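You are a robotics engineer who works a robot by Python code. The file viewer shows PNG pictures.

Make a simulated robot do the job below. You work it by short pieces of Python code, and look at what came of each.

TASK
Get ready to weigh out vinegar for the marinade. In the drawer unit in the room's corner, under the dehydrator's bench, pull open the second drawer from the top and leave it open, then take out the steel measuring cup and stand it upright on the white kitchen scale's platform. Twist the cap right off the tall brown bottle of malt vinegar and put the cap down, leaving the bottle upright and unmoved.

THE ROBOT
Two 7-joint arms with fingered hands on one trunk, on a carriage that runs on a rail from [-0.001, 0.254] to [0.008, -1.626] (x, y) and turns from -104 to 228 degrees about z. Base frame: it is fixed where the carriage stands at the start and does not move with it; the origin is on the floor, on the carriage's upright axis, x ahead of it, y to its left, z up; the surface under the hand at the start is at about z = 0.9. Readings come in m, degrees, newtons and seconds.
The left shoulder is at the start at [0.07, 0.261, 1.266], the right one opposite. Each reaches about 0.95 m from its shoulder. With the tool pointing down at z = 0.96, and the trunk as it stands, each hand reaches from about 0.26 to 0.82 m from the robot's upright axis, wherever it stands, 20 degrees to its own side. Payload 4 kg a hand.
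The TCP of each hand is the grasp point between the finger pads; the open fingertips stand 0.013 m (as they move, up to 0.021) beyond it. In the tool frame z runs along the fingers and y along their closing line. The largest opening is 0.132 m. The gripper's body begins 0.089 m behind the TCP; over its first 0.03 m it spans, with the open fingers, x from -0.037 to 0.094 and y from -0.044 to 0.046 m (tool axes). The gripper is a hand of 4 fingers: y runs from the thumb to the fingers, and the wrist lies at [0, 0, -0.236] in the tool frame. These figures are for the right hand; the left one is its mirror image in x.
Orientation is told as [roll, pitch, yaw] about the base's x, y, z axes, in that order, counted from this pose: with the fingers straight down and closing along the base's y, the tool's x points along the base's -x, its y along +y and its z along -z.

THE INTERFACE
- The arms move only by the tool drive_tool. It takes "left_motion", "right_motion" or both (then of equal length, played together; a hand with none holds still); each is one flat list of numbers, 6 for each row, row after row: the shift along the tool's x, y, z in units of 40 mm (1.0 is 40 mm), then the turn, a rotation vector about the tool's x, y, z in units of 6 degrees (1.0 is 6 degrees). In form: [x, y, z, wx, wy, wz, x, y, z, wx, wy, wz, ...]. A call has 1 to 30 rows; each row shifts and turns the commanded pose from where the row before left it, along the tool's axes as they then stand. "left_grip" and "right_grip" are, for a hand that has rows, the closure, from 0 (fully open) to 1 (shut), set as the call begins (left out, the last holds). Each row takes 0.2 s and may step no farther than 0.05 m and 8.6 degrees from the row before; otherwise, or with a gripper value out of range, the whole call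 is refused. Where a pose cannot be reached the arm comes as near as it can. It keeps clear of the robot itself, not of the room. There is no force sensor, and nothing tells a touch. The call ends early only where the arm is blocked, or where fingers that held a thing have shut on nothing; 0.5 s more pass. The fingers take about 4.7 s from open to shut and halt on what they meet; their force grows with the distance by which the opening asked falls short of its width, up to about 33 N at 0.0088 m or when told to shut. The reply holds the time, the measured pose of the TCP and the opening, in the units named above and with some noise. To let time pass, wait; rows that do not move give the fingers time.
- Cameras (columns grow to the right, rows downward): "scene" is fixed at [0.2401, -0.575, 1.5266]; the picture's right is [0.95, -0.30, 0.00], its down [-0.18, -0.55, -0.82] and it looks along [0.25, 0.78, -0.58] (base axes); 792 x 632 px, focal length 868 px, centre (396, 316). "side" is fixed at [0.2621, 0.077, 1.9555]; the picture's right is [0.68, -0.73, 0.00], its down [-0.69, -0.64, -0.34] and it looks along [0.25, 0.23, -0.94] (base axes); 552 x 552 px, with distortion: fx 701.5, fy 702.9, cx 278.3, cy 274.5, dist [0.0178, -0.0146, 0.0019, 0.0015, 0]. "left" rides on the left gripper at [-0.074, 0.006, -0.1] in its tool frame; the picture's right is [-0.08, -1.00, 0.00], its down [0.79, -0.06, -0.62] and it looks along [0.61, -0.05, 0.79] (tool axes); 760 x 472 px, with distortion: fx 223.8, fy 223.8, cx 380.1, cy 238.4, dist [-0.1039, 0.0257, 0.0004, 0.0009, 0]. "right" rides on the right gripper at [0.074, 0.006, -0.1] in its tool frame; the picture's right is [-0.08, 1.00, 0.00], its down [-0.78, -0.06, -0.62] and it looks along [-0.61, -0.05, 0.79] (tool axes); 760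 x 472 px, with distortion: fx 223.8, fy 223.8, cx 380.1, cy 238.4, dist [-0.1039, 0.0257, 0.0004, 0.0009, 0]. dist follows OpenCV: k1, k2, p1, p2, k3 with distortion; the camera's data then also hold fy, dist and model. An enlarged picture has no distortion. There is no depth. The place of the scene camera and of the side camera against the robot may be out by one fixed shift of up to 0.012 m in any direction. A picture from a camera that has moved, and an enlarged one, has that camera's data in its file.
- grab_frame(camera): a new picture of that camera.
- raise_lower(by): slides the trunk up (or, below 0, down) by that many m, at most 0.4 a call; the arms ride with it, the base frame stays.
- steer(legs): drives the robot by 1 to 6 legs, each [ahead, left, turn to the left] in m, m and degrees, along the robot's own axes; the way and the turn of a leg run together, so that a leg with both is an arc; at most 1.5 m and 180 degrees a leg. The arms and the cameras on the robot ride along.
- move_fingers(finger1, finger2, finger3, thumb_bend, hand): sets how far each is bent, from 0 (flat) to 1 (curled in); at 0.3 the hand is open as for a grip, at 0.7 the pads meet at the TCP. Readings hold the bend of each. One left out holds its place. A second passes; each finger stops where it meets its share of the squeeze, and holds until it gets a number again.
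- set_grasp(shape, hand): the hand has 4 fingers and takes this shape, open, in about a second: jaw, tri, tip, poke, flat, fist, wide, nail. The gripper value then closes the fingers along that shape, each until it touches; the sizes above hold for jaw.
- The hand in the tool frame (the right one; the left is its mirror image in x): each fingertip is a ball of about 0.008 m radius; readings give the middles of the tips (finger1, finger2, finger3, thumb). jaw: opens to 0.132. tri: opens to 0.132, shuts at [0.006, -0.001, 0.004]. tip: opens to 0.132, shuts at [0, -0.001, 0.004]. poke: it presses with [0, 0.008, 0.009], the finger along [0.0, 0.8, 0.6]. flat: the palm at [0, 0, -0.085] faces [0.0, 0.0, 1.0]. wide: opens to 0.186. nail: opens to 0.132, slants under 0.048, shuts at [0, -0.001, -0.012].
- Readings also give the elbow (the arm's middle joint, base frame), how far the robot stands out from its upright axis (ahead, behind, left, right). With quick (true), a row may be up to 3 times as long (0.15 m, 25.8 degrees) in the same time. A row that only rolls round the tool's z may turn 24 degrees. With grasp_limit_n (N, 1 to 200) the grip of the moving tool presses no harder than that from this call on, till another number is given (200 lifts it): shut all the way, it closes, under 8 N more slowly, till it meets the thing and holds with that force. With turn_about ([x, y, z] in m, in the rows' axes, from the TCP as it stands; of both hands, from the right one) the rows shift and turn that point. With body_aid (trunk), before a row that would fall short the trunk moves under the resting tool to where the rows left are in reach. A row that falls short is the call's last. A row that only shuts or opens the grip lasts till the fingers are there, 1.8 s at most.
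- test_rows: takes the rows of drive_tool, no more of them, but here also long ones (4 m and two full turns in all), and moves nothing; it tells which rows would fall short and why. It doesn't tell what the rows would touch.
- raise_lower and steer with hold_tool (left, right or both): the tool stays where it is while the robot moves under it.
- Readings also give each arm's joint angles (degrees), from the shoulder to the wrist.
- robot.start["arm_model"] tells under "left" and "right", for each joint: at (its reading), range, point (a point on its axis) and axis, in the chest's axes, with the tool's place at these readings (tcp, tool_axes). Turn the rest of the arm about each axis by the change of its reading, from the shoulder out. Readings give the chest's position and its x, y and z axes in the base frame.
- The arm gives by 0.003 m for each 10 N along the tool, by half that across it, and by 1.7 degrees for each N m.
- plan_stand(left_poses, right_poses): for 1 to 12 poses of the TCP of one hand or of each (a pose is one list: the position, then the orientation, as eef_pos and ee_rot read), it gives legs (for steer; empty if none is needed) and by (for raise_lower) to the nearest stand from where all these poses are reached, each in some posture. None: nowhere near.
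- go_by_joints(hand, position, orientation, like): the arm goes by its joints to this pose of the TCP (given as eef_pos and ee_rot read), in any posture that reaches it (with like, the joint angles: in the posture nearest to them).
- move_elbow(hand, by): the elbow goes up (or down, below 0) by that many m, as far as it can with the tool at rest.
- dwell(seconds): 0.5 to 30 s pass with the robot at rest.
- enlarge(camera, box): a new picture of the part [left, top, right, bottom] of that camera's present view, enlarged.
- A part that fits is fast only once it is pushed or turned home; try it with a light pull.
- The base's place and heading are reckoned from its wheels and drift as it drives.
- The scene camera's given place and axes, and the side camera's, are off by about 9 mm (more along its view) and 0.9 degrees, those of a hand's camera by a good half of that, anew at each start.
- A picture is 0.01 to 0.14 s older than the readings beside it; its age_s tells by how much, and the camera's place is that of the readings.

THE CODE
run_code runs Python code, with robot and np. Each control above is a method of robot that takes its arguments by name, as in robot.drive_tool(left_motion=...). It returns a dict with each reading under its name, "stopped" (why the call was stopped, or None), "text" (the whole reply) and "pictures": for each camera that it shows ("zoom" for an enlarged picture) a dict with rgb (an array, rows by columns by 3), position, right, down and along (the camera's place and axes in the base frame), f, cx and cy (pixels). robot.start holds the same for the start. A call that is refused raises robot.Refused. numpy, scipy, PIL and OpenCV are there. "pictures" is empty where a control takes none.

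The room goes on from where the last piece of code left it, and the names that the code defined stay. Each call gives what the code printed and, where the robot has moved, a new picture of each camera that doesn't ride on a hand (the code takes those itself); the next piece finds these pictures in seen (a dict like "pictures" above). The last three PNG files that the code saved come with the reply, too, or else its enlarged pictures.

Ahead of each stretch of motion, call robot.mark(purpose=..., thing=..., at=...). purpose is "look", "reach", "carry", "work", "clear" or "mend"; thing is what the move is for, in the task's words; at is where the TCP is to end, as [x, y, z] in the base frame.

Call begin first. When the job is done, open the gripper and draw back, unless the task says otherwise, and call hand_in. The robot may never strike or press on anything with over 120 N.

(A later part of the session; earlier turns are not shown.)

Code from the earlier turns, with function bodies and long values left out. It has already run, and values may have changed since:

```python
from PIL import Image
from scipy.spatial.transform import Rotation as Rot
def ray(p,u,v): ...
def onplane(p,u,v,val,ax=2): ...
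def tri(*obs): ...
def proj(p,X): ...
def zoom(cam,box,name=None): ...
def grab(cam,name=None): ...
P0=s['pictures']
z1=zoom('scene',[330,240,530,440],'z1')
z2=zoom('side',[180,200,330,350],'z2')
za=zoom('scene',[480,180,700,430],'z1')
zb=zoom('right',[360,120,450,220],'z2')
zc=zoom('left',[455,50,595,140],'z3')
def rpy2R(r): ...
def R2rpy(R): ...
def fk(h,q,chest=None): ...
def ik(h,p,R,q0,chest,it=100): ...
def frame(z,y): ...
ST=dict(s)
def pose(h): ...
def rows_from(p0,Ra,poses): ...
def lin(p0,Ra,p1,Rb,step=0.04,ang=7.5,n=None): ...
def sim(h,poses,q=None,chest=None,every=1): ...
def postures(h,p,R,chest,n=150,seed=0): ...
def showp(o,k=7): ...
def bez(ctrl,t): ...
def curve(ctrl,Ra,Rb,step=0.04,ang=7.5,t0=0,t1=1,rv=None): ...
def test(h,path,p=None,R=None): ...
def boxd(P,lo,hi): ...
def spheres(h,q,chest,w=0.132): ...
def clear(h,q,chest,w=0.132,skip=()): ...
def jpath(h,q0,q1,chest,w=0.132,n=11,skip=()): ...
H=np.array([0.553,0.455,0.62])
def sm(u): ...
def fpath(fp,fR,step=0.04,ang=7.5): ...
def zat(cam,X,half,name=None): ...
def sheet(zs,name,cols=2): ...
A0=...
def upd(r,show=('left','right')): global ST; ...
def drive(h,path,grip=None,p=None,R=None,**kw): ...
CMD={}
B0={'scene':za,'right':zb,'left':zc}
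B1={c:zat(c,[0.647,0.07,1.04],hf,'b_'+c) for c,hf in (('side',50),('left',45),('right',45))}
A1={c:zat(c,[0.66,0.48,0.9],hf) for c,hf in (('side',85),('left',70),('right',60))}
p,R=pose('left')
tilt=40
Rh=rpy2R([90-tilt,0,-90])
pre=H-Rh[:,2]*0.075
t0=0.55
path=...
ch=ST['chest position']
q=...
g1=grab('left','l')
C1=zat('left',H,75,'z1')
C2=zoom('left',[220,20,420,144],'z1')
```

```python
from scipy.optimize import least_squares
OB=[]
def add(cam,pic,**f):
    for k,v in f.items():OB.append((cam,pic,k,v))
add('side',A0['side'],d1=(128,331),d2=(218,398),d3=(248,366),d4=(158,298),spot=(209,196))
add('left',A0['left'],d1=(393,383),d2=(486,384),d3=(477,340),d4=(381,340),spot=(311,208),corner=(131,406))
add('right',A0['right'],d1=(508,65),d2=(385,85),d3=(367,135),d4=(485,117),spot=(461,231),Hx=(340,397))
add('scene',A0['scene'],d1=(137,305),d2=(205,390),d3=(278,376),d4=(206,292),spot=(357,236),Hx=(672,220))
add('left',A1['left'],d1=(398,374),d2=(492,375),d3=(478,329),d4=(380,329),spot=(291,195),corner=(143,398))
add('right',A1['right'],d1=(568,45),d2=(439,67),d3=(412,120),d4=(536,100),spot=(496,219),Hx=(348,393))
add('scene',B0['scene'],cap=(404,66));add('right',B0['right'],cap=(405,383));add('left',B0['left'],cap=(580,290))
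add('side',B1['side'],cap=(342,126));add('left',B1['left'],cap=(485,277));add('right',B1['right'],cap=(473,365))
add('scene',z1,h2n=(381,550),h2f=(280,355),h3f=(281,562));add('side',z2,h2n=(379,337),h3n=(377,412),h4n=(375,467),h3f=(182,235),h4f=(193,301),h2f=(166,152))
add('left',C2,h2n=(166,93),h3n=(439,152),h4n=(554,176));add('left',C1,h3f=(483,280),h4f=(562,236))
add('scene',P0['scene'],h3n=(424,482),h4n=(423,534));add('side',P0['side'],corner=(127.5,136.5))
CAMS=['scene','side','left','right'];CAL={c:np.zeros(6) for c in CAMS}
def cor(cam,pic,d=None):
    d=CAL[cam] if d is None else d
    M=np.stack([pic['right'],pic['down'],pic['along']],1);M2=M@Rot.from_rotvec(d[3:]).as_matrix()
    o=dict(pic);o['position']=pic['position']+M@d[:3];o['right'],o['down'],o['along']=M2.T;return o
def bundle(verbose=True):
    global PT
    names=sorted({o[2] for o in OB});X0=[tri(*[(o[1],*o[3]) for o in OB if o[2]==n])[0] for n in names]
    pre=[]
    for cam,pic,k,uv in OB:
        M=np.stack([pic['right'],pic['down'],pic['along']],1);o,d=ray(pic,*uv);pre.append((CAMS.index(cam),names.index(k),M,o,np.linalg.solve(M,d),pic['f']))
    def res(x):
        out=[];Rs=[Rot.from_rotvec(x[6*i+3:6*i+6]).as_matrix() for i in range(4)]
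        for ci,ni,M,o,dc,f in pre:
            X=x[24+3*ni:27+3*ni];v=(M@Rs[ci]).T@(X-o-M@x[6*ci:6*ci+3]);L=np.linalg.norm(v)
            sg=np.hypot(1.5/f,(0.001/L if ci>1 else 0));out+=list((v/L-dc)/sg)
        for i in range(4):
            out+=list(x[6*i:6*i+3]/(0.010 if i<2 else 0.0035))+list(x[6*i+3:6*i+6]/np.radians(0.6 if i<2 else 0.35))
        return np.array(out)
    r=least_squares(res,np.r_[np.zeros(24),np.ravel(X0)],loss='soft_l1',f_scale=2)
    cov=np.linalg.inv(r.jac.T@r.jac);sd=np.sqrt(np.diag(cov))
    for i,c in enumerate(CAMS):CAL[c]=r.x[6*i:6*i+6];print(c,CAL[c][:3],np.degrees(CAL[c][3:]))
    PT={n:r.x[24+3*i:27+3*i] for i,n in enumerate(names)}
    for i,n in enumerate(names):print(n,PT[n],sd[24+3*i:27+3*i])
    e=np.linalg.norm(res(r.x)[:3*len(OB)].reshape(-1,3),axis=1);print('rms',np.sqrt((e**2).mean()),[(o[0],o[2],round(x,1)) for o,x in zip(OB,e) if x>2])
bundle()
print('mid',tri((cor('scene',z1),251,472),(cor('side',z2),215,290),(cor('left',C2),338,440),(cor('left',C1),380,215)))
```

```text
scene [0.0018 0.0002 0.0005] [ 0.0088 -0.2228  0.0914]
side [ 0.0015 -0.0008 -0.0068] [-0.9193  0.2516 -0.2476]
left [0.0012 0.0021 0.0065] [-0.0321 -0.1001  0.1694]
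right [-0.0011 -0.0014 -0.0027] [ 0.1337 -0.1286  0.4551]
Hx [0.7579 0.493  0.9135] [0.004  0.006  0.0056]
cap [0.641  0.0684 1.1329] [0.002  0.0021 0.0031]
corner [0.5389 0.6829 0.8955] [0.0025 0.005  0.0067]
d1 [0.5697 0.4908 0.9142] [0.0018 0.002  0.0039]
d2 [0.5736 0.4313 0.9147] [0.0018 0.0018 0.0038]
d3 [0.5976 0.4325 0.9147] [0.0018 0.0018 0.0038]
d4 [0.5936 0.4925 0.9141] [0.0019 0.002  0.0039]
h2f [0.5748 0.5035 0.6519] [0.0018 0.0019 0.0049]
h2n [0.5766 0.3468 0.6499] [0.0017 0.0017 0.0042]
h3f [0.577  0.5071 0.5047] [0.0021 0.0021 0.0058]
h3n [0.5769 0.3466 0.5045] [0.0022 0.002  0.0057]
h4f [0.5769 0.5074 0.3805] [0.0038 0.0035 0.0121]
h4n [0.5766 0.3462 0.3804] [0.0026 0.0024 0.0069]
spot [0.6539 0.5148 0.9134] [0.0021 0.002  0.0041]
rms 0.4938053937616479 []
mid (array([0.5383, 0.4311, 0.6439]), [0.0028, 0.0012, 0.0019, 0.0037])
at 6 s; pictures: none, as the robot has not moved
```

```python
OBS={'top':([0.53,-1.5,0.865],[1.2,0.7,0.90]),'cab':([0.577,-1.5,0],[1.2,0.7,0.87]),'wall':([-1,0.68,0],[2,1,3]),
 'h1':([0.53,0.34,0.788],[0.6,0.515,0.802]),'h2':([0.53,0.34,0.643],[0.6,0.515,0.657]),'scale':([0.555,0.38,0.88],[0.78,0.56,0.915]),'bottle':([0.608,0.035,0.88],[0.674,0.101,1.135])}
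H=np.array([0.537,0.426,0.65]);pre=H-Rh[:,2]*0.05
p,R=CMD['left']
path=curve([p,pre-Rh[:,2]*0.07,pre],R,Rh,step=0.03,ang=6)
test('left',path+[(H,Rh)]+lin(H,Rh,H-[0.38,0,0],Rh))
sim('left',path+[(H,Rh)]+lin(H,Rh,H-[0.38,0,0],Rh))
```

```text
16 1 every row is in reach
0 [0.42  0.43  0.752] [ 26.   0. -90.] [  72.   82. -120.   98. -129.   20. -136.] e0.0000 elb [0.14 0.53 1.23] wr [0.31 0.43 0.96]
1 [0.439 0.428 0.734] [ 32.   0. -90.] [  64.   79. -113.   97. -151.   19. -113.] e0.0000 elb [0.15 0.52 1.21] wr [0.31 0.43 0.93]
2 [0.459 0.427 0.716] [ 38.   0. -90.] [  33.   77.  -80.   95. -164.   19. -107.] e0.0001 elb [0.14 0.52 1.17] wr [0.31 0.43 0.9 ]
3 [0.479 0.426 0.699] [ 44.   0. -90.] [   3.   70.  -43.   89. -164.   15. -120.] e0.0001 elb [0.1  0.5  1.12] wr [0.31 0.43 0.87]
4 [0.499 0.426 0.682] [ 50.   0. -90.] [  -4.   61.  -29.   82. -164.    9. -131.] e0.0001 elb [0.08 0.48 1.07] wr [0.32 0.43 0.83]
5 [0.537 0.426 0.65 ] [ 50.   0. -90.] [  10.   56.  -43.   69. -162.    4. -132.] e0.0000 elb [0.13 0.46 1.05] wr [0.36 0.43 0.8 ]
6 [0.499 0.426 0.65 ] [ 50.   0. -90.] [  -2.   57.  -32.   75. -164.    5. -134.] e0.0001 elb [0.09 0.46 1.05] wr [0.32 0.43 0.8 ]
7 [0.461 0.426 0.65 ] [ 50.   0. -90.] [ -12.   56.  -22.   79. -164.    4. -137.] e0.0001 elb [0.05 0.46 1.05] wr [0.28 0.43 0.8 ]
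8 [0.423 0.426 0.65 ] [ 50.   0. -90.] [ -22.   55.  -14.   83. -164.    3. -140.] e0.0001 elb [0.02 0.46 1.05] wr [0.24 0.43 0.8 ]
9 [0.385 0.426 0.65 ] [ 50.   0. -90.] [ -30.   53.   -8.   85. -164.    1. -142.] e0.0001 elb [-0.02  0.46  1.05] wr [0.2  0.43 0.8 ]
10 [0.347 0.426 0.65 ] [ 50.   0. -90.] [ -37.   51.   -2.   87. -164.   -1. -145.] e0.0001 elb [-0.05  0.45  1.06] wr [0.17 0.43 0.8 ]
11 [0.309 0.426 0.65 ] [ 50.   0. -90.] [ -44.   49.    2.   89. -164.   -4. -147.] e0.0001 elb [-0.08  0.44  1.07] wr [0.13 0.43 0.8 ]
12 [0.271 0.426 0.65 ] [ 50.   0. -90.] [ -49.   47.    5.   89. -164.   -7. -149.] e0.0001 elb [-0.1   0.44  1.08] wr [0.09 0.43 0.8 ]
13 [0.233 0.426 0.65 ] [ 50.   0. -90.] [ -54.   45.    7.   89. -164.  -11. -150.] e0.0001 elb [-0.12  0.43  1.09] wr [0.05 0.43 0.8 ]
14 [0.195 0.426 0.65 ] [ 50.   0. -90.] [ -58.   43.    9.   89. -164.  -15. -152.] e0.0001 elb [-0.14  0.42  1.1 ] wr [0.01 0.43 0.8 ]
15 [0.157 0.426 0.65 ] [ 50.   0. -90.] [ -62.   42.    9.   87. -164.  -20. -153.] e0.0001 elb [-0.16  0.41  1.11] wr [-0.02  0.43  0.8 ]
at 6 s; pictures: scene, side
```

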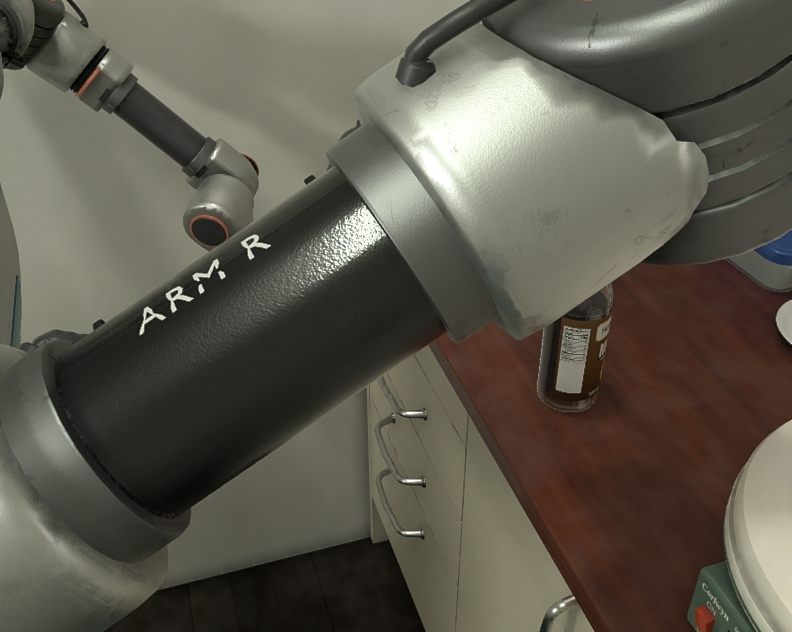

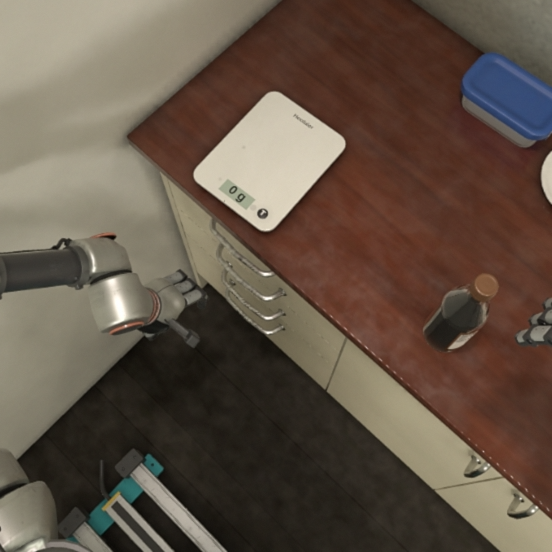

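```python
robot.mark(purpose='reach',thing='second drawer from the top',at=H.tolist())
r=drive('left',path,grip=0.73)
g2=grab('left','l')
C3=zoom('left',[230,0,530,186],'z1')
C4=zoom('side',[180,200,330,350],'z2')
print(proj(cor('left',g2),[H,PT['h2n'],PT['h2f'],PT['h3n']]),proj(cor('left',C3),[H,PT['h2n'],PT['h2f'],PT['h3n']]))
print(ST['left_fingertips'])
```

```text
stopped: None clock 8.1 chest [0.0003, -0.0994, 1.2668]
left [0.4993, 0.425, 0.6823] [50.1, -0.1, -89.9] w 0.0344 bend [0.6, 0.6, 0.6, 0.6] q [-5.1, 60.6, -28.7, 82.2, -163.7, 8.9, -131.4] elb [0.0802, 0.4798, 1.067]
left joints allow a turn about the tool's z of [40.0, -360.0]
err [ 0.0006 -0.001   0.0002] [-0.1 -0.1  0.1]
[[380.2649 186.5651]
 [349.9299  49.6124]
 [349.0462 243.9449]
 [471.4344  69.5951]] [[382.0413 473.8208]
 [309.7832 141.0321]
 [313.1128 600.9412]
 [597.5805 188.7794]]
[[-0.023, 0.0248, 0.0051], [-0.0001, 0.0254, 0.0049], [0.0232, 0.0245, 0.0047], [0.0007, -0.0267, 0.0039]]
at 8 s; pictures: scene, side, l.png, z1.png, z2.png
```

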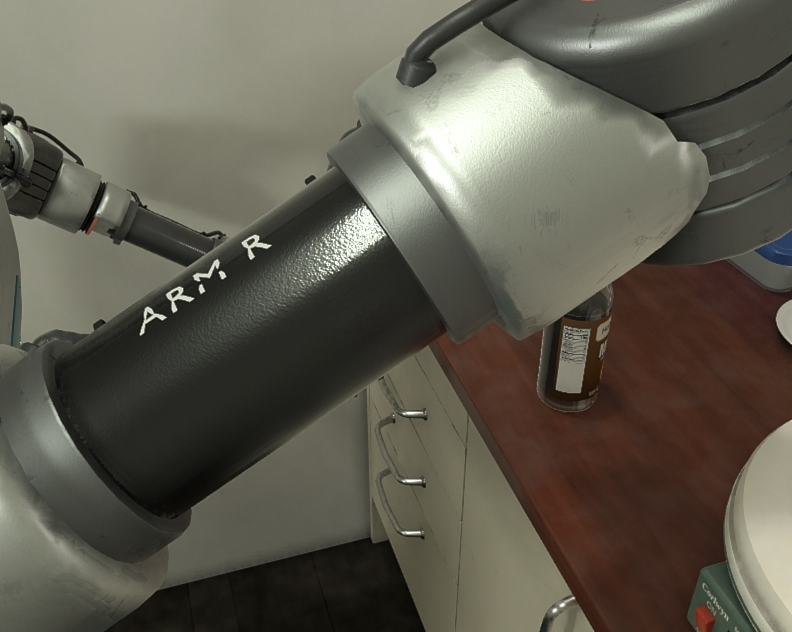

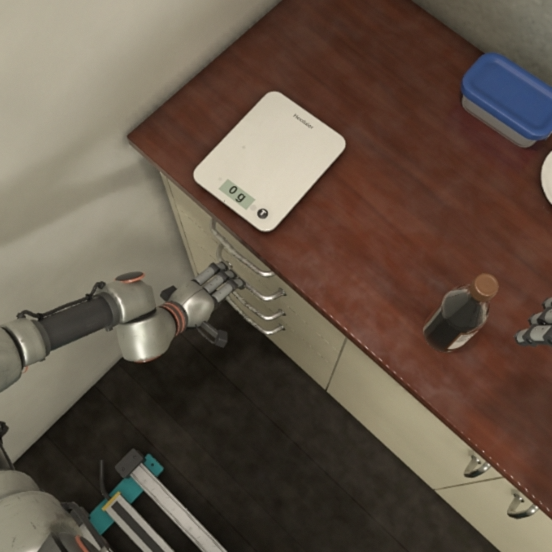

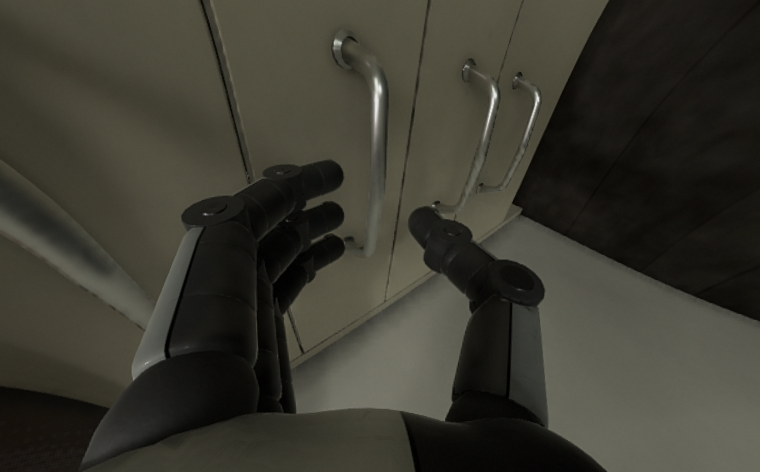

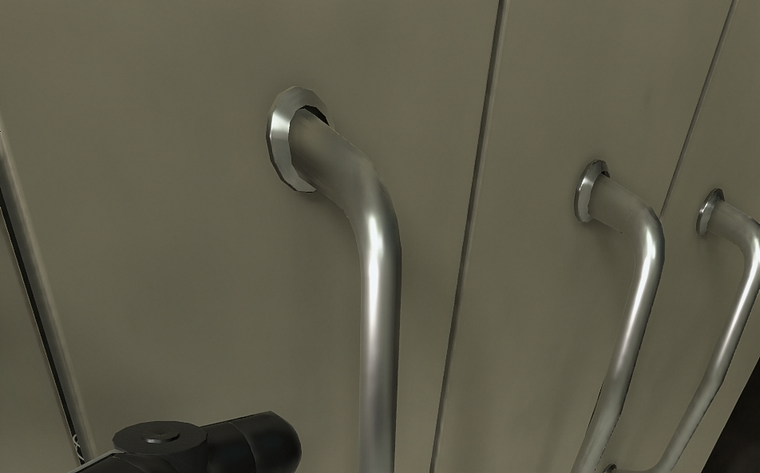

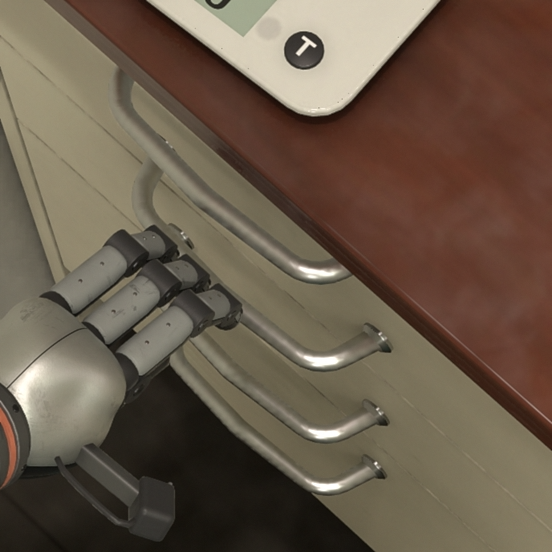

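```python
KN=[]
def bundle(verbose=True):
    global PT
    names=sorted({o[2] for o in OB});X0=[tri(*[(o[1],*o[3]) for o in OB if o[2]==n])[0] for n in names]
    pre=[]
    for cam,pic,k,uv in OB+KN:
        M=np.stack([pic['right'],pic['down'],pic['along']],1);o,d=ray(pic,*uv);pre.append((CAMS.index(cam),names.index(k) if isinstance(k,str) else k,M,o,np.linalg.solve(M,d),pic['f']))
    def res(x):
        out=[];Rs=[Rot.from_rotvec(x[6*i+3:6*i+6]).as_matrix() for i in range(4)]
        for ci,ni,M,o,dc,f in pre:
            X=x[24+3*ni:27+3*ni] if isinstance(ni,int) else ni;v=(M@Rs[ci]).T@(X-o-M@x[6*ci:6*ci+3]);L=np.linalg.norm(v)
            sg=np.hypot(1.5/f,(0.001/L if ci>1 or not isinstance(ni,int) else 0));out+=list((v/L-dc)/sg)
        for i in range(4):
            out+=list(x[6*i:6*i+3]/(0.010 if i<2 else 0.0035))+list(x[6*i+3:6*i+6]/np.radians(0.6 if i<2 else 0.35))
        return np.array(out)
    r=least_squares(res,np.r_[np.zeros(24),np.ravel(X0)],loss='soft_l1',f_scale=2)
    cov=np.linalg.inv(r.jac.T@r.jac);sd=np.sqrt(np.diag(cov))
    for i,c in enumerate(CAMS):CAL[c]=r.x[6*i:6*i+6];print(c,CAL[c][:3],np.degrees(CAL[c][3:]))
    PT={n:r.x[24+3*i:27+3*i] for i,n in enumerate(names)}
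    if verbose:
        for i,n in enumerate(names):print(n,PT[n],sd[24+3*i:27+3*i])
    e=np.linalg.norm(res(r.x)[:3*len(OB+KN)].reshape(-1,3),axis=1);print('rms',np.sqrt((e**2).mean()),[(o[0],o[2],round(x,1)) for o,x in zip(OB+KN,e) if x>2])
def tips(h):
    p,R=pose(h);return np.array([p+R@t for t in ST[h+'_fingertips']])
print(proj(cor('left',g2),tips('left')))
for X,uv in zip(tips('left'),[(327,176),(329,216),(332,247),(425,223)]):KN.append(('left',g2,X,uv))
add('left',C3,h2n=(299,140),h3n=(591,191),h4n=(710,212));add('left',g2,h2f=(348,244),h3f=(436,208),h4f=(480,188))
bundle()
print('mid',tri((cor('left',g2),378,188),(cor('side',z2),215,290),(cor('left',C2),338,440),(cor('left',C1),380,215)))
zz=(PT['h2n'][2]+PT['h2f'][2])/2
for c,pic,uv in (('left',g2,(378,188)),('left',g2,(379,150)),('left',C2,(338,440)),('side',z2,(215,290)),('scene',z1,(251,472))):print(onplane(cor(c,pic),*uv,zz))
```

```text
[[331.3013 177.1141]
 [332.4005 217.3084]
 [336.037  250.1773]
 [427.8506 225.4097]]
scene [ 0.0034 -0.0006 -0.001 ] [ 0.0275 -0.331   0.0819]
side [ 0.0044  0.0011 -0.0088] [-0.8303  0.0952 -0.3334]
left [0.0035 0.0032 0.0052] [-0.1094 -0.2221  0.0049]
right [-0.0021 -0.0004 -0.0037] [ 0.1781 -0.0342  0.4335]
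Hx [0.7569 0.4929 0.9153] [0.0035 0.0059 0.0043]
cap [0.6407 0.0676 1.1348] [0.0013 0.0015 0.0018]
corner [0.5376 0.6827 0.8984] [0.0021 0.0049 0.0056]
d1 [0.5688 0.4905 0.9161] [0.0013 0.0018 0.002 ]
d2 [0.5727 0.4309 0.9166] [0.0012 0.0016 0.0018]
d3 [0.5967 0.4322 0.9166] [0.0013 0.0016 0.0018]
d4 [0.5927 0.4923 0.9159] [0.0014 0.0018 0.002 ]
h2f [0.5739 0.5044 0.6527] [0.0014 0.0015 0.0021]
h2n [0.5759 0.3471 0.6513] [0.0012 0.0011 0.0016]
h3f [0.576  0.5083 0.5054] [0.0016 0.0017 0.003 ]
h3n [0.5763 0.3474 0.5058] [0.0018 0.0014 0.0032]
h4f [0.5757 0.5084 0.3824] [0.0031 0.003  0.0093]
h4n [0.5761 0.3475 0.3809] [0.0022 0.0017 0.0045]
spot [0.653  0.5148 0.9151] [0.0015 0.0019 0.0021]
rms 0.527119676694417 []
mid (array([0.5359, 0.4305, 0.649 ]), [0.0024, 0.0005, 0.0014, 0.0034])
[0.5342 0.4265 0.652 ]
[0.5362 0.4006 0.652 ]
[0.5326 0.4283 0.652 ]
[0.5349 0.4294 0.652 ]
[0.5333 0.42   0.652 ]
at 8 s; pictures: none, as the robot has not moved
```

```python
H=np.array([0.535,0.426,0.652]);G=H+Rh[:,2]*0.006
p,R=CMD['left']
robot.mark(purpose='reach',thing='second drawer from the top',at=G.tolist())
r=drive('left',lin(p,R,G,Rh,n=3))
r=drive('left',[(G,Rh)],grip=1)
print(ST['left_fingertips'])
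g=grab('left','l');C4=zoom('side',[180,200,330,350],'z2')
```

```text
stopped: None clock 9.1 chest [0.0013, -0.0983, 1.2645]
left [0.5389, 0.4255, 0.6459] [50.1, -0.2, -89.9] w 0.0344 bend [0.6, 0.6, 0.6, 0.6] q [9.2, 55.6, -42.2, 67.1, -153.1, 2.6, -141.4] elb [0.1322, 0.4588, 1.0454]
left joints allow a turn about the tool's z of [40.0, -350.0]
err [-0.0007 -0.0005 -0.0022] [-0.2 -0.1  0.1]
stopped: None clock 11.4 chest [0.0032, -0.0985, 1.2647]
left [0.5403, 0.4249, 0.6451] [50.0, -0.2, -89.9] w 0.0006 bend [0.72, 0.72, 0.72, 0.72] q [9.8, 55.2, -42.9, 66.3, -153.2, 2.3, -141.2] elb [0.1316, 0.4576, 1.0424]
left joints allow a turn about the tool's z of [40.0, -350.0]
err [ 0.0007 -0.0011 -0.003 ] [-0.2 -0.   0.1]
[[-0.0228, 0.0037, 0.0047], [0.0, 0.0037, 0.0033], [0.0233, 0.0038, 0.0025], [-0.0001, -0.0051, 0.0008]]
at 11 s; pictures: scene, side, l.png, z2.png
```

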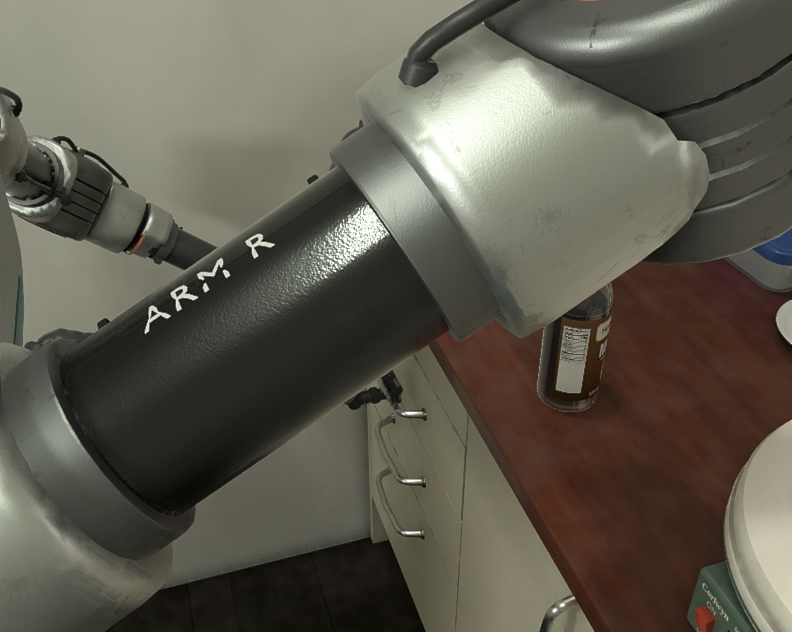

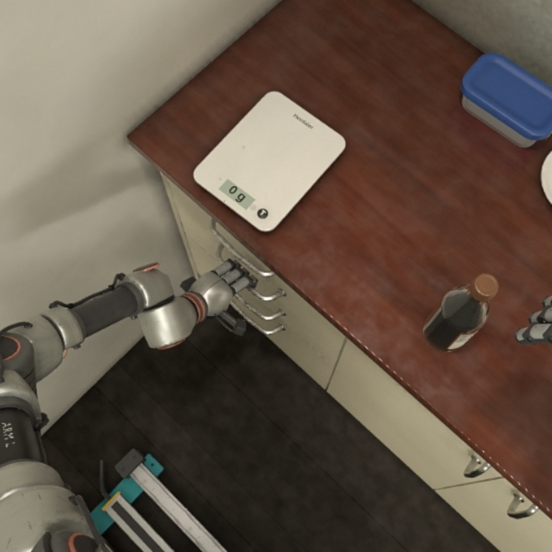

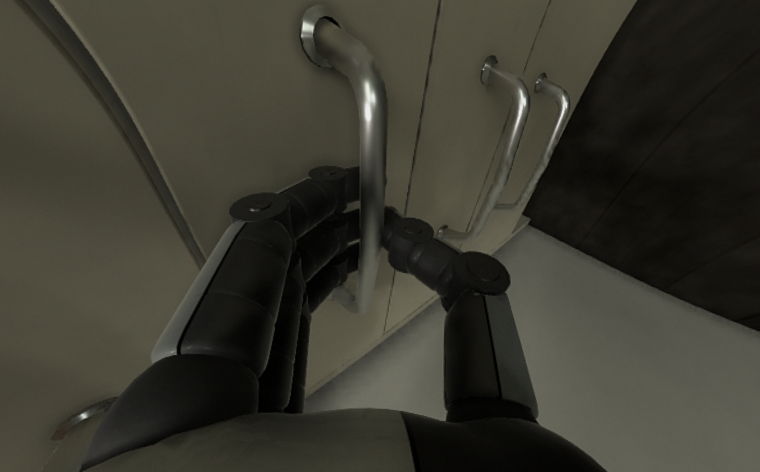

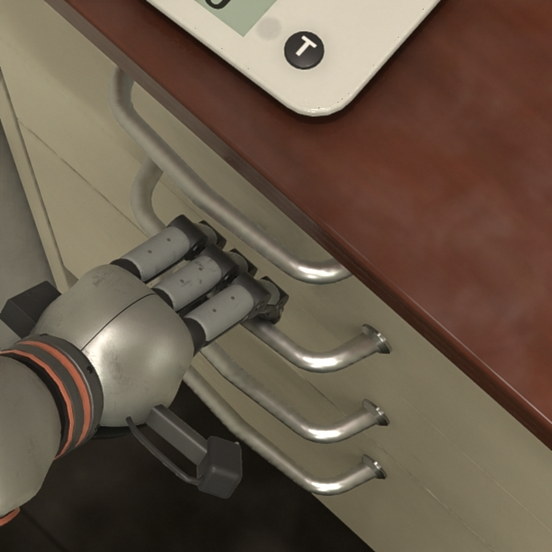

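```python
PD=np.array([-1,-0.005,0.])
def ease(p0,Ra,p1,Rb,n):
    rv=Rot.from_matrix(Ra.T@Rb).as_rotvec();p0=np.array(p0);p1=np.array(p1)
    us=0.5-0.5*np.cos(np.pi*np.arange(1,n+1)/n);us=0.7*us+0.3*np.arange(1,n+1)/n
    return [(p0+(p1-p0)*u,Ra@Rot.from_rotvec(rv*u).as_matrix()) for u in us]
E=G+PD*0.26+[0,0,0.001]
path=ease(G,Rh,E,Rh,16);test('left',path)
robot.mark(purpose='work',thing='second drawer from the top',at=E.tolist())
r=drive('left',path)
print(ST['left_fingertips'])
g=grab('left','l');C4=zoom('side',[80,170,380,470],'z2')
```

```text
16 1 every row is in reach
stopped: None clock 15.0 chest [0.0016, -0.0987, 1.2661]
left [0.2805, 0.4239, 0.6439] [49.9, -0.2, -89.8] w 0.0 bend [0.72, 0.71, 0.72, 0.72] q [-47.1, 48.4, 1.4, 86.7, -153.5, -8.9, -157.7] elb [-0.088, 0.4423, 1.0739]
left joints allow a turn about the tool's z of [20.0, -360.0]
err [ 0.0009 -0.0008 -0.0052] [-0.2  0.1  0.2]
[[-0.023, 0.0017, 0.0039], [0.0002, 0.0051, 0.0045], [0.0227, 0.0023, 0.0037], [-0.0001, -0.0051, 0.0008]]
at 15 s; pictures: scene, side, l.png, z2.png
```

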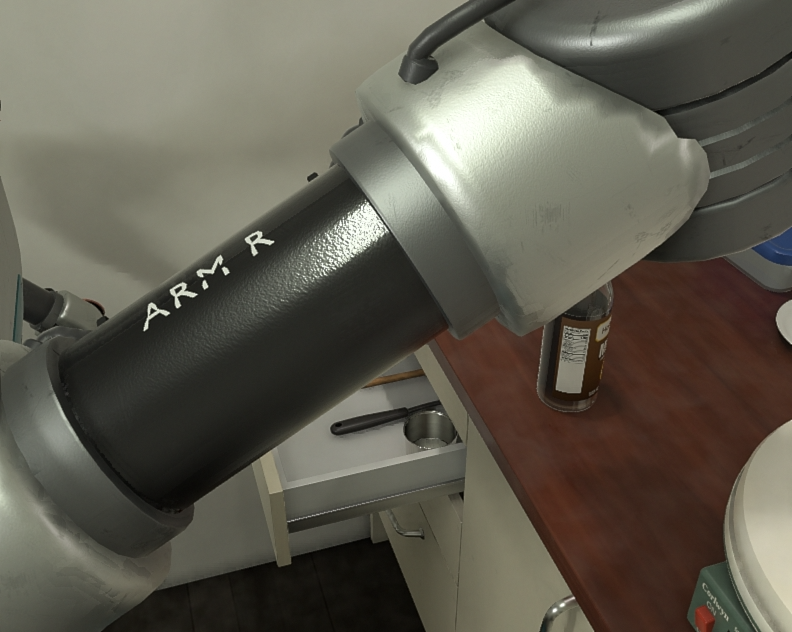

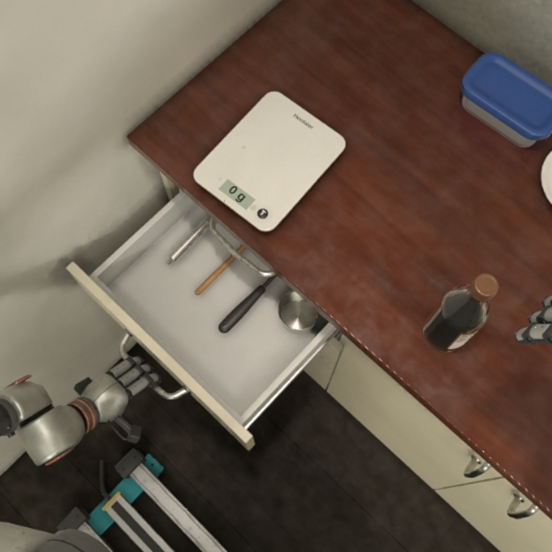

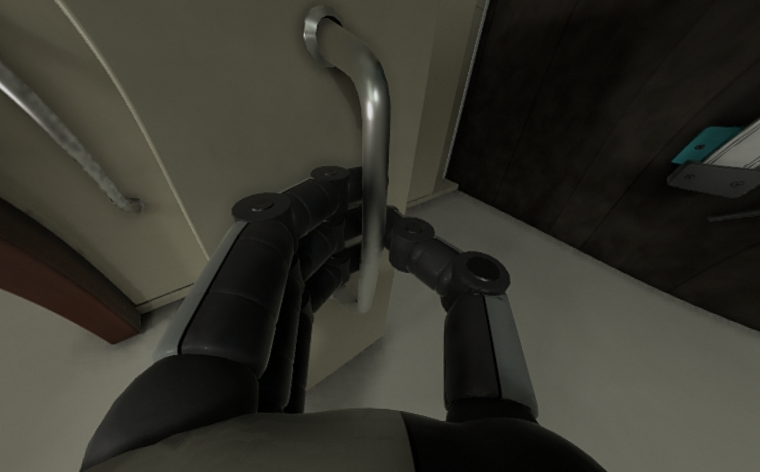

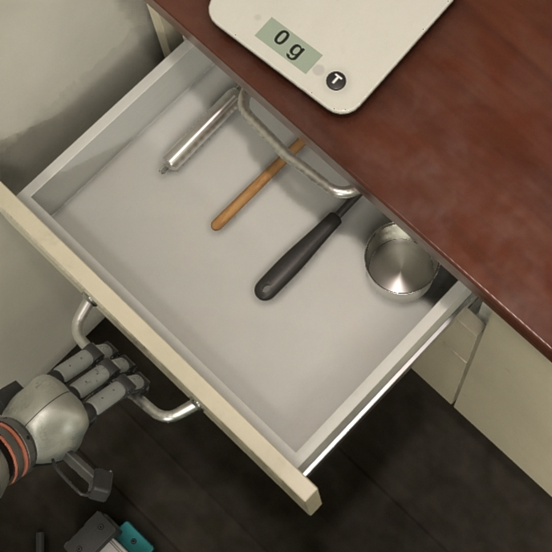

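```python
D1=zoom('side',[255,270,345,360],'z1');D2=zoom('scene',[370,385,480,473],'z2')
print(tri((cor('side',seen['side']),298,309),(cor('scene',seen['scene']),430,427)))
for d in (0.36,0.40,0.43,0.45):test('left',lin(E,Rh,G+PD*d+[0,0,0.003],Rh,step=0.01))
```

```text
(array([0.5661, 0.2987, 0.67  ]), [0.0002, 0.0002])
11 1 every row is in reach
15 1 every row is in reach
18 1 every row is in reach
20 1 every row is in reach
at 15 s; pictures: scene, side, z1.png, z2.png
```

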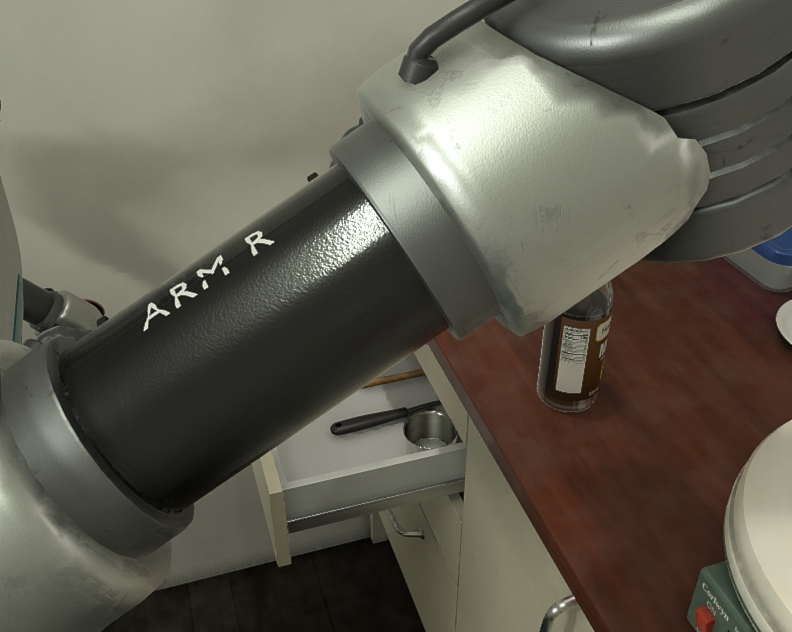

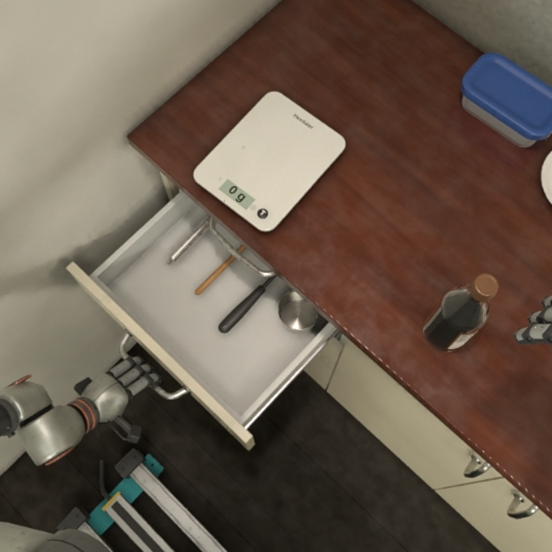

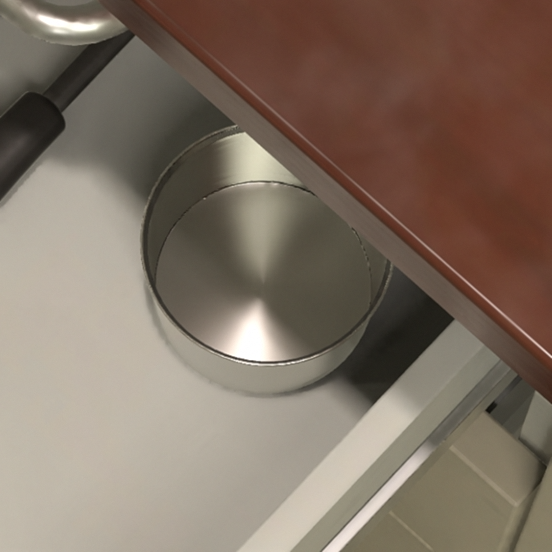

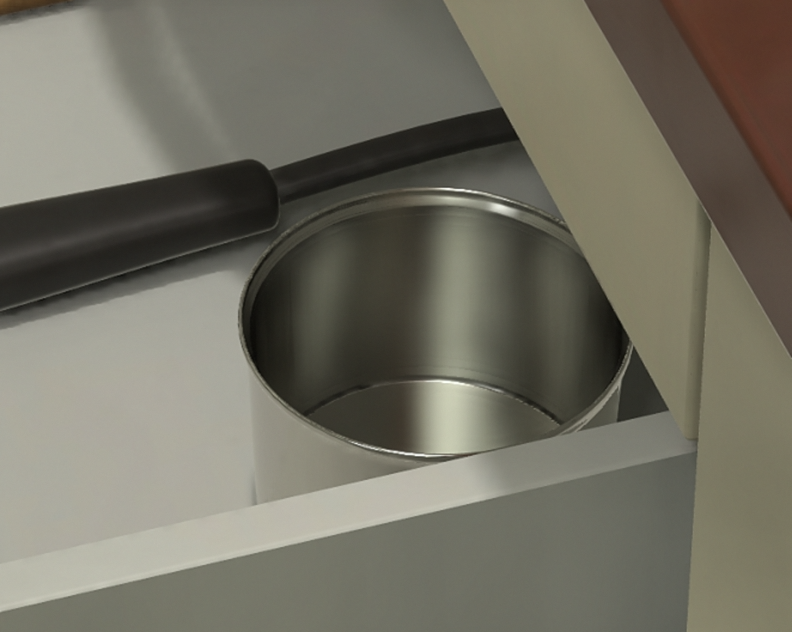

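```python
robot.mark(purpose='work',thing='second drawer from the top',at=(G+PD*0.40).tolist())
for d in (0.325,0.355,0.38,0.40):
    p,R=CMD['left'];E=G+PD*d+[0,0,0.003]
    n=max(3,int(np.linalg.norm(E-p)/0.01))
    r=drive('left',ease(p,R,E,Rh,n),grasp_limit_n=15)
    print(d,ST['left_fingertips'])
    lag=pose('left')[0][0]-E[0]
    if r['stopped'] or lag>0.0035 or ST['left_gripper_width']>0.005:break
g=grab('left','l');C4=zoom('side',[20,170,380,530],'z2')
```

```text
stopped: None clock 16.5 chest [0.0017, -0.0986, 1.2661]
left [0.2164, 0.4245, 0.6468] [49.9, -0.2, -89.9] w 0.0 bend [0.72, 0.71, 0.72, 0.71] q [-55.6, 45.9, 4.7, 87.2, -154.1, -15.2, -159.2] elb [-0.1237, 0.4308, 1.0951]
left joints allow a turn about the tool's z of [20.0, -360.0]
err [ 0.0018  0.0001 -0.0043] [-0.2  0.1  0.1]
0.325 [[-0.0233, 0.0043, 0.0041], [0.0002, 0.0051, 0.0045], [0.0227, 0.0023, 0.0037], [0.0, -0.007, 0.0029]]
stopped: None clock 17.4 chest [0.0013, -0.0989, 1.2662]
left [0.1848, 0.4243, 0.6467] [50.1, -0.2, -89.9] w 0.0 bend [0.72, 0.71, 0.72, 0.71] q [-58.7, 44.6, 5.4, 86.4, -154.8, -18.7, -159.5] elb [-0.1371, 0.4257, 1.1031]
left joints allow a turn about the tool's z of [20.0, -360.0]
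err [ 0.0002  0.0001 -0.0044] [-0.2 -0.1  0.1]
0.355 [[-0.0233, 0.0043, 0.0041], [0.0002, 0.0051, 0.0045], [0.0227, 0.0023, 0.0037], [0.0005, -0.0081, 0.0019]]
stopped: None clock 18.3 chest [0.0015, -0.0982, 1.2661]
left [0.1613, 0.4221, 0.6478] [50.0, -0.4, -89.9] w 0.0 bend [0.72, 0.71, 0.72, 0.7] q [-61.1, 43.6, 5.9, 85.8, -155.2, -21.4, -159.9] elb [-0.147, 0.4199, 1.1087]
left joints allow a turn about the tool's z of [20.0, -360.0]
err [ 0.0017 -0.002  -0.0033] [-0.4 -0.   0.1]
0.38 [[-0.0231, 0.0027, 0.0036], [0.0002, 0.0051, 0.0045], [0.0227, 0.0023, 0.0037], [0.0005, -0.0081, 0.0019]]
stopped: None clock 19.3 chest [0.0015, -0.0988, 1.2662]
left [0.1423, 0.4234, 0.6471] [50.2, -0.4, -89.9] w 0.0 bend [0.72, 0.71, 0.72, 0.7] q [-62.6, 42.8, 5.9, 84.7, -155.6, -24.0, -159.9] elb [-0.154, 0.4165, 1.1138]
left joints allow a turn about the tool's z of [10.0, -360.0]
err [ 0.0027 -0.0006 -0.004 ] [-0.4 -0.2  0.1]
0.4 [[-0.0231, 0.0027, 0.0036], [0.0002, 0.0051, 0.0045], [0.0227, 0.0023, 0.0037], [0.0005, -0.0081, 0.0019]]
at 19 s; pictures: scene, side, l.png, z2.png
```

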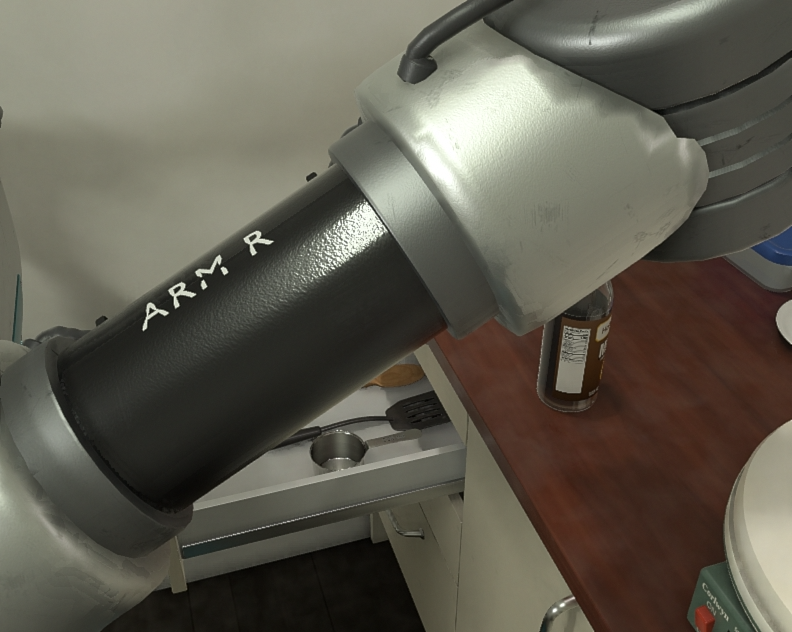

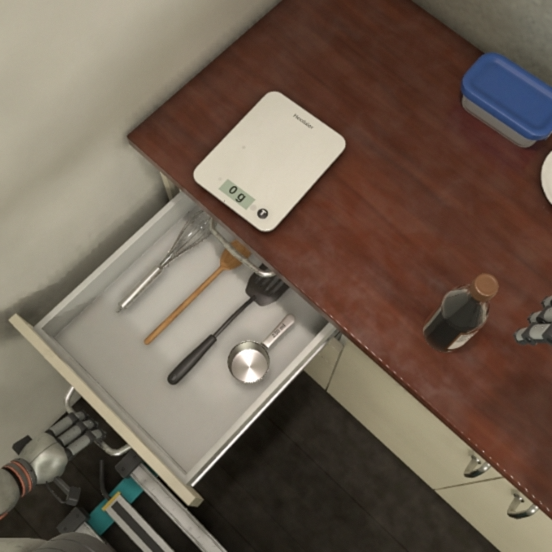

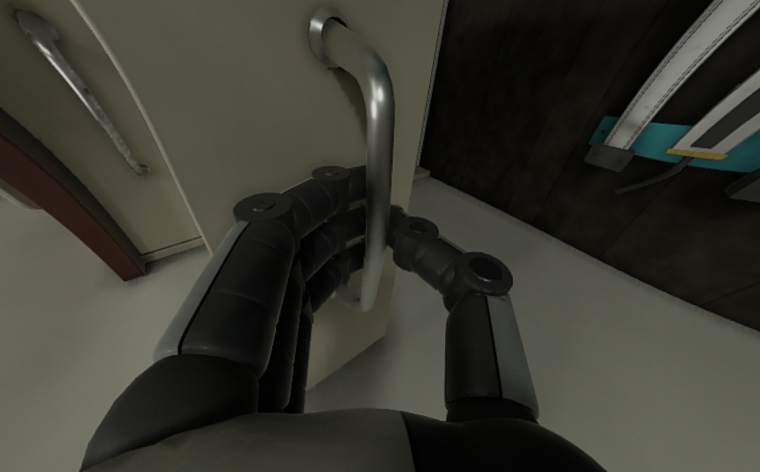

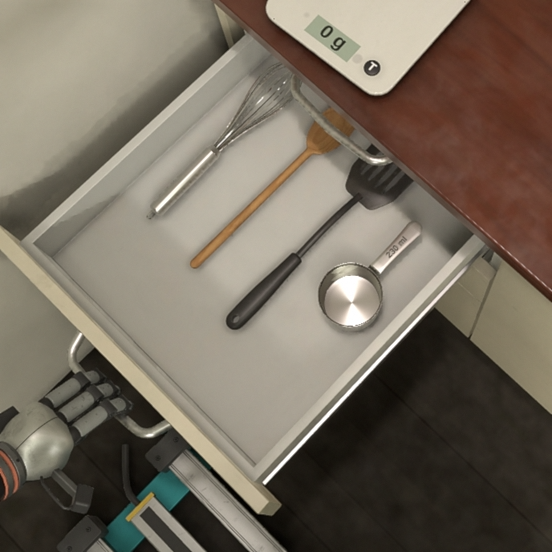

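```python
D1=zoom('side',[195,295,315,415],'z1');D2=zoom('scene',[290,395,440,515],'z2')
```

```text
at 19 s; pictures: z1.png, z2.png
```

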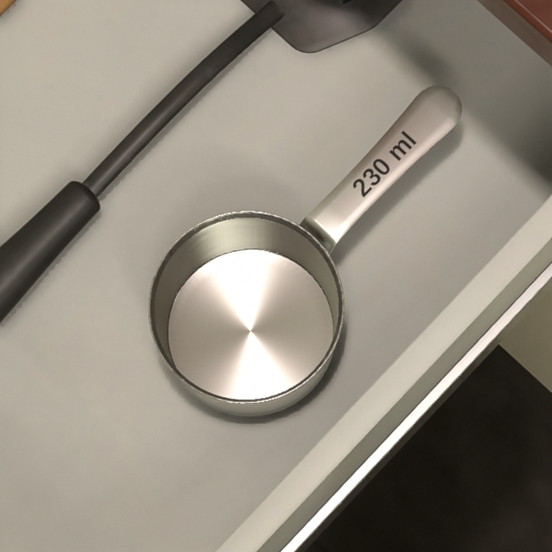

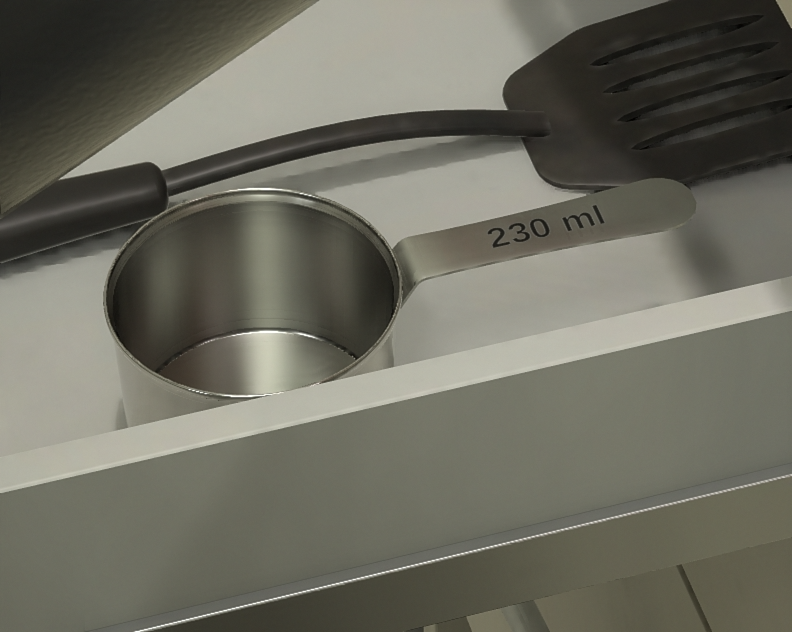

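```python
def fitcircle(obs,x0):
    def res(x):
        return [np.linalg.norm(onplane(p,u,v,x[2])[:2]-x[:2])-x[3] for p,uvs in obs for u,v in uvs]
    r=least_squares(res,x0);return r.x,np.abs(r.fun).max()
d1=cor('side',D1);d2=cor('scene',D2)
print('rim',fitcircle([(d1,[(149,307),(344,307),(248,211),(247,403),(179,239),(315,375)]),(d2,[(104,295),(402,285),(255,188),(248,400)])],[0.43,0.3,0.67,0.04]))
print('bottom',fitcircle([(d1,[(168,331),(334,331),(251,249),(193,273),(309,272)]),(d2,[(258,329),(158,371),(359,359)])],[0.43,0.3,0.62,0.04]))
print('handle end',tri((d1,452,94),(d2,695,198)),'0',tri((d1,382,166),(d2,540,227)),'root',tri((d1,322,232),(d2,412,258)))
print('spat joint',tri((d1,93,187),(d2,167,182)),'spat stem end',tri((d1,277,10),(d2,548,124)),'corner',tri((d1,305,51),(d2,550,185)))
def plane_of(p,a,b):
    o,da=ray(p,*a);_,db=ray(p,*b);n=np.cross(da,db);return n/np.linalg.norm(n),o
def line2(pa,a1,a2,pb,b1,b2):
    n,o=plane_of(pb,b1,b2);out=[]
    for a in (a1,a2):
        oo,d=ray(pa,*a);out.append(oo+d*((o-oo)@n)/(d@n))
    return out
print('side inner',line2(d1,(217,551),(551,197),d2,(0,457),(791,276)))
print('side outer',line2(d1,(257,551),(551,237),d2,(0,492),(791,307)))
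c4=cor('side',C4)
print('front top corner',tri((cor('side',seen['side']),191,504),(cor('scene',seen['scene']),165,520)), onplane(c4,263,513,0.725),onplane(c4,0,228,0.725))
a1=cor('side',seen['side'])
for uv in ((191,175),(266,235),(349,143),(274,89)):print(onplane(a1,*uv,0.9155))
```

```text
rim (array([0.4283, 0.2975, 0.6655, 0.0399]), np.float64(0.0003880984756584882))
bottom (array([0.4282, 0.2975, 0.617 , 0.035 ]), np.float64(0.00010714579345287578))
handle end (array([0.5528, 0.2979, 0.6633]), [0.0007, 0.0007]) 0 (array([0.5089, 0.2977, 0.6655]), [0.0001, 0.0001]) root (array([0.472 , 0.2964, 0.6658]), [0.0003, 0.0003])
spat joint (array([0.4247, 0.3876, 0.6267]), [0.0006, 0.0006]) spat stem end (array([0.5383, 0.3874, 0.6176]), [0.0006, 0.0006]) corner (array([0.5332, 0.3666, 0.6133]), [0.0003, 0.0003])
side inner [array([0.3473, 0.2341, 0.6908]), array([0.5418, 0.2346, 0.6906])]
side outer [array([0.3581, 0.2227, 0.6906]), array([0.5294, 0.2235, 0.691 ])]
front top corner (array([0.1843, 0.1903, 0.7197]), [0.0033, 0.0033]) [0.1806 0.188  0.725 ] [0.1921 0.6464 0.725 ]
[0.5561 0.5418 0.9155]
[0.5638 0.377  0.9155]
[0.7814 0.3906 0.9155]
[0.7714 0.5556 0.9155]
at 19 s; pictures: none, as the robot has not moved
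```

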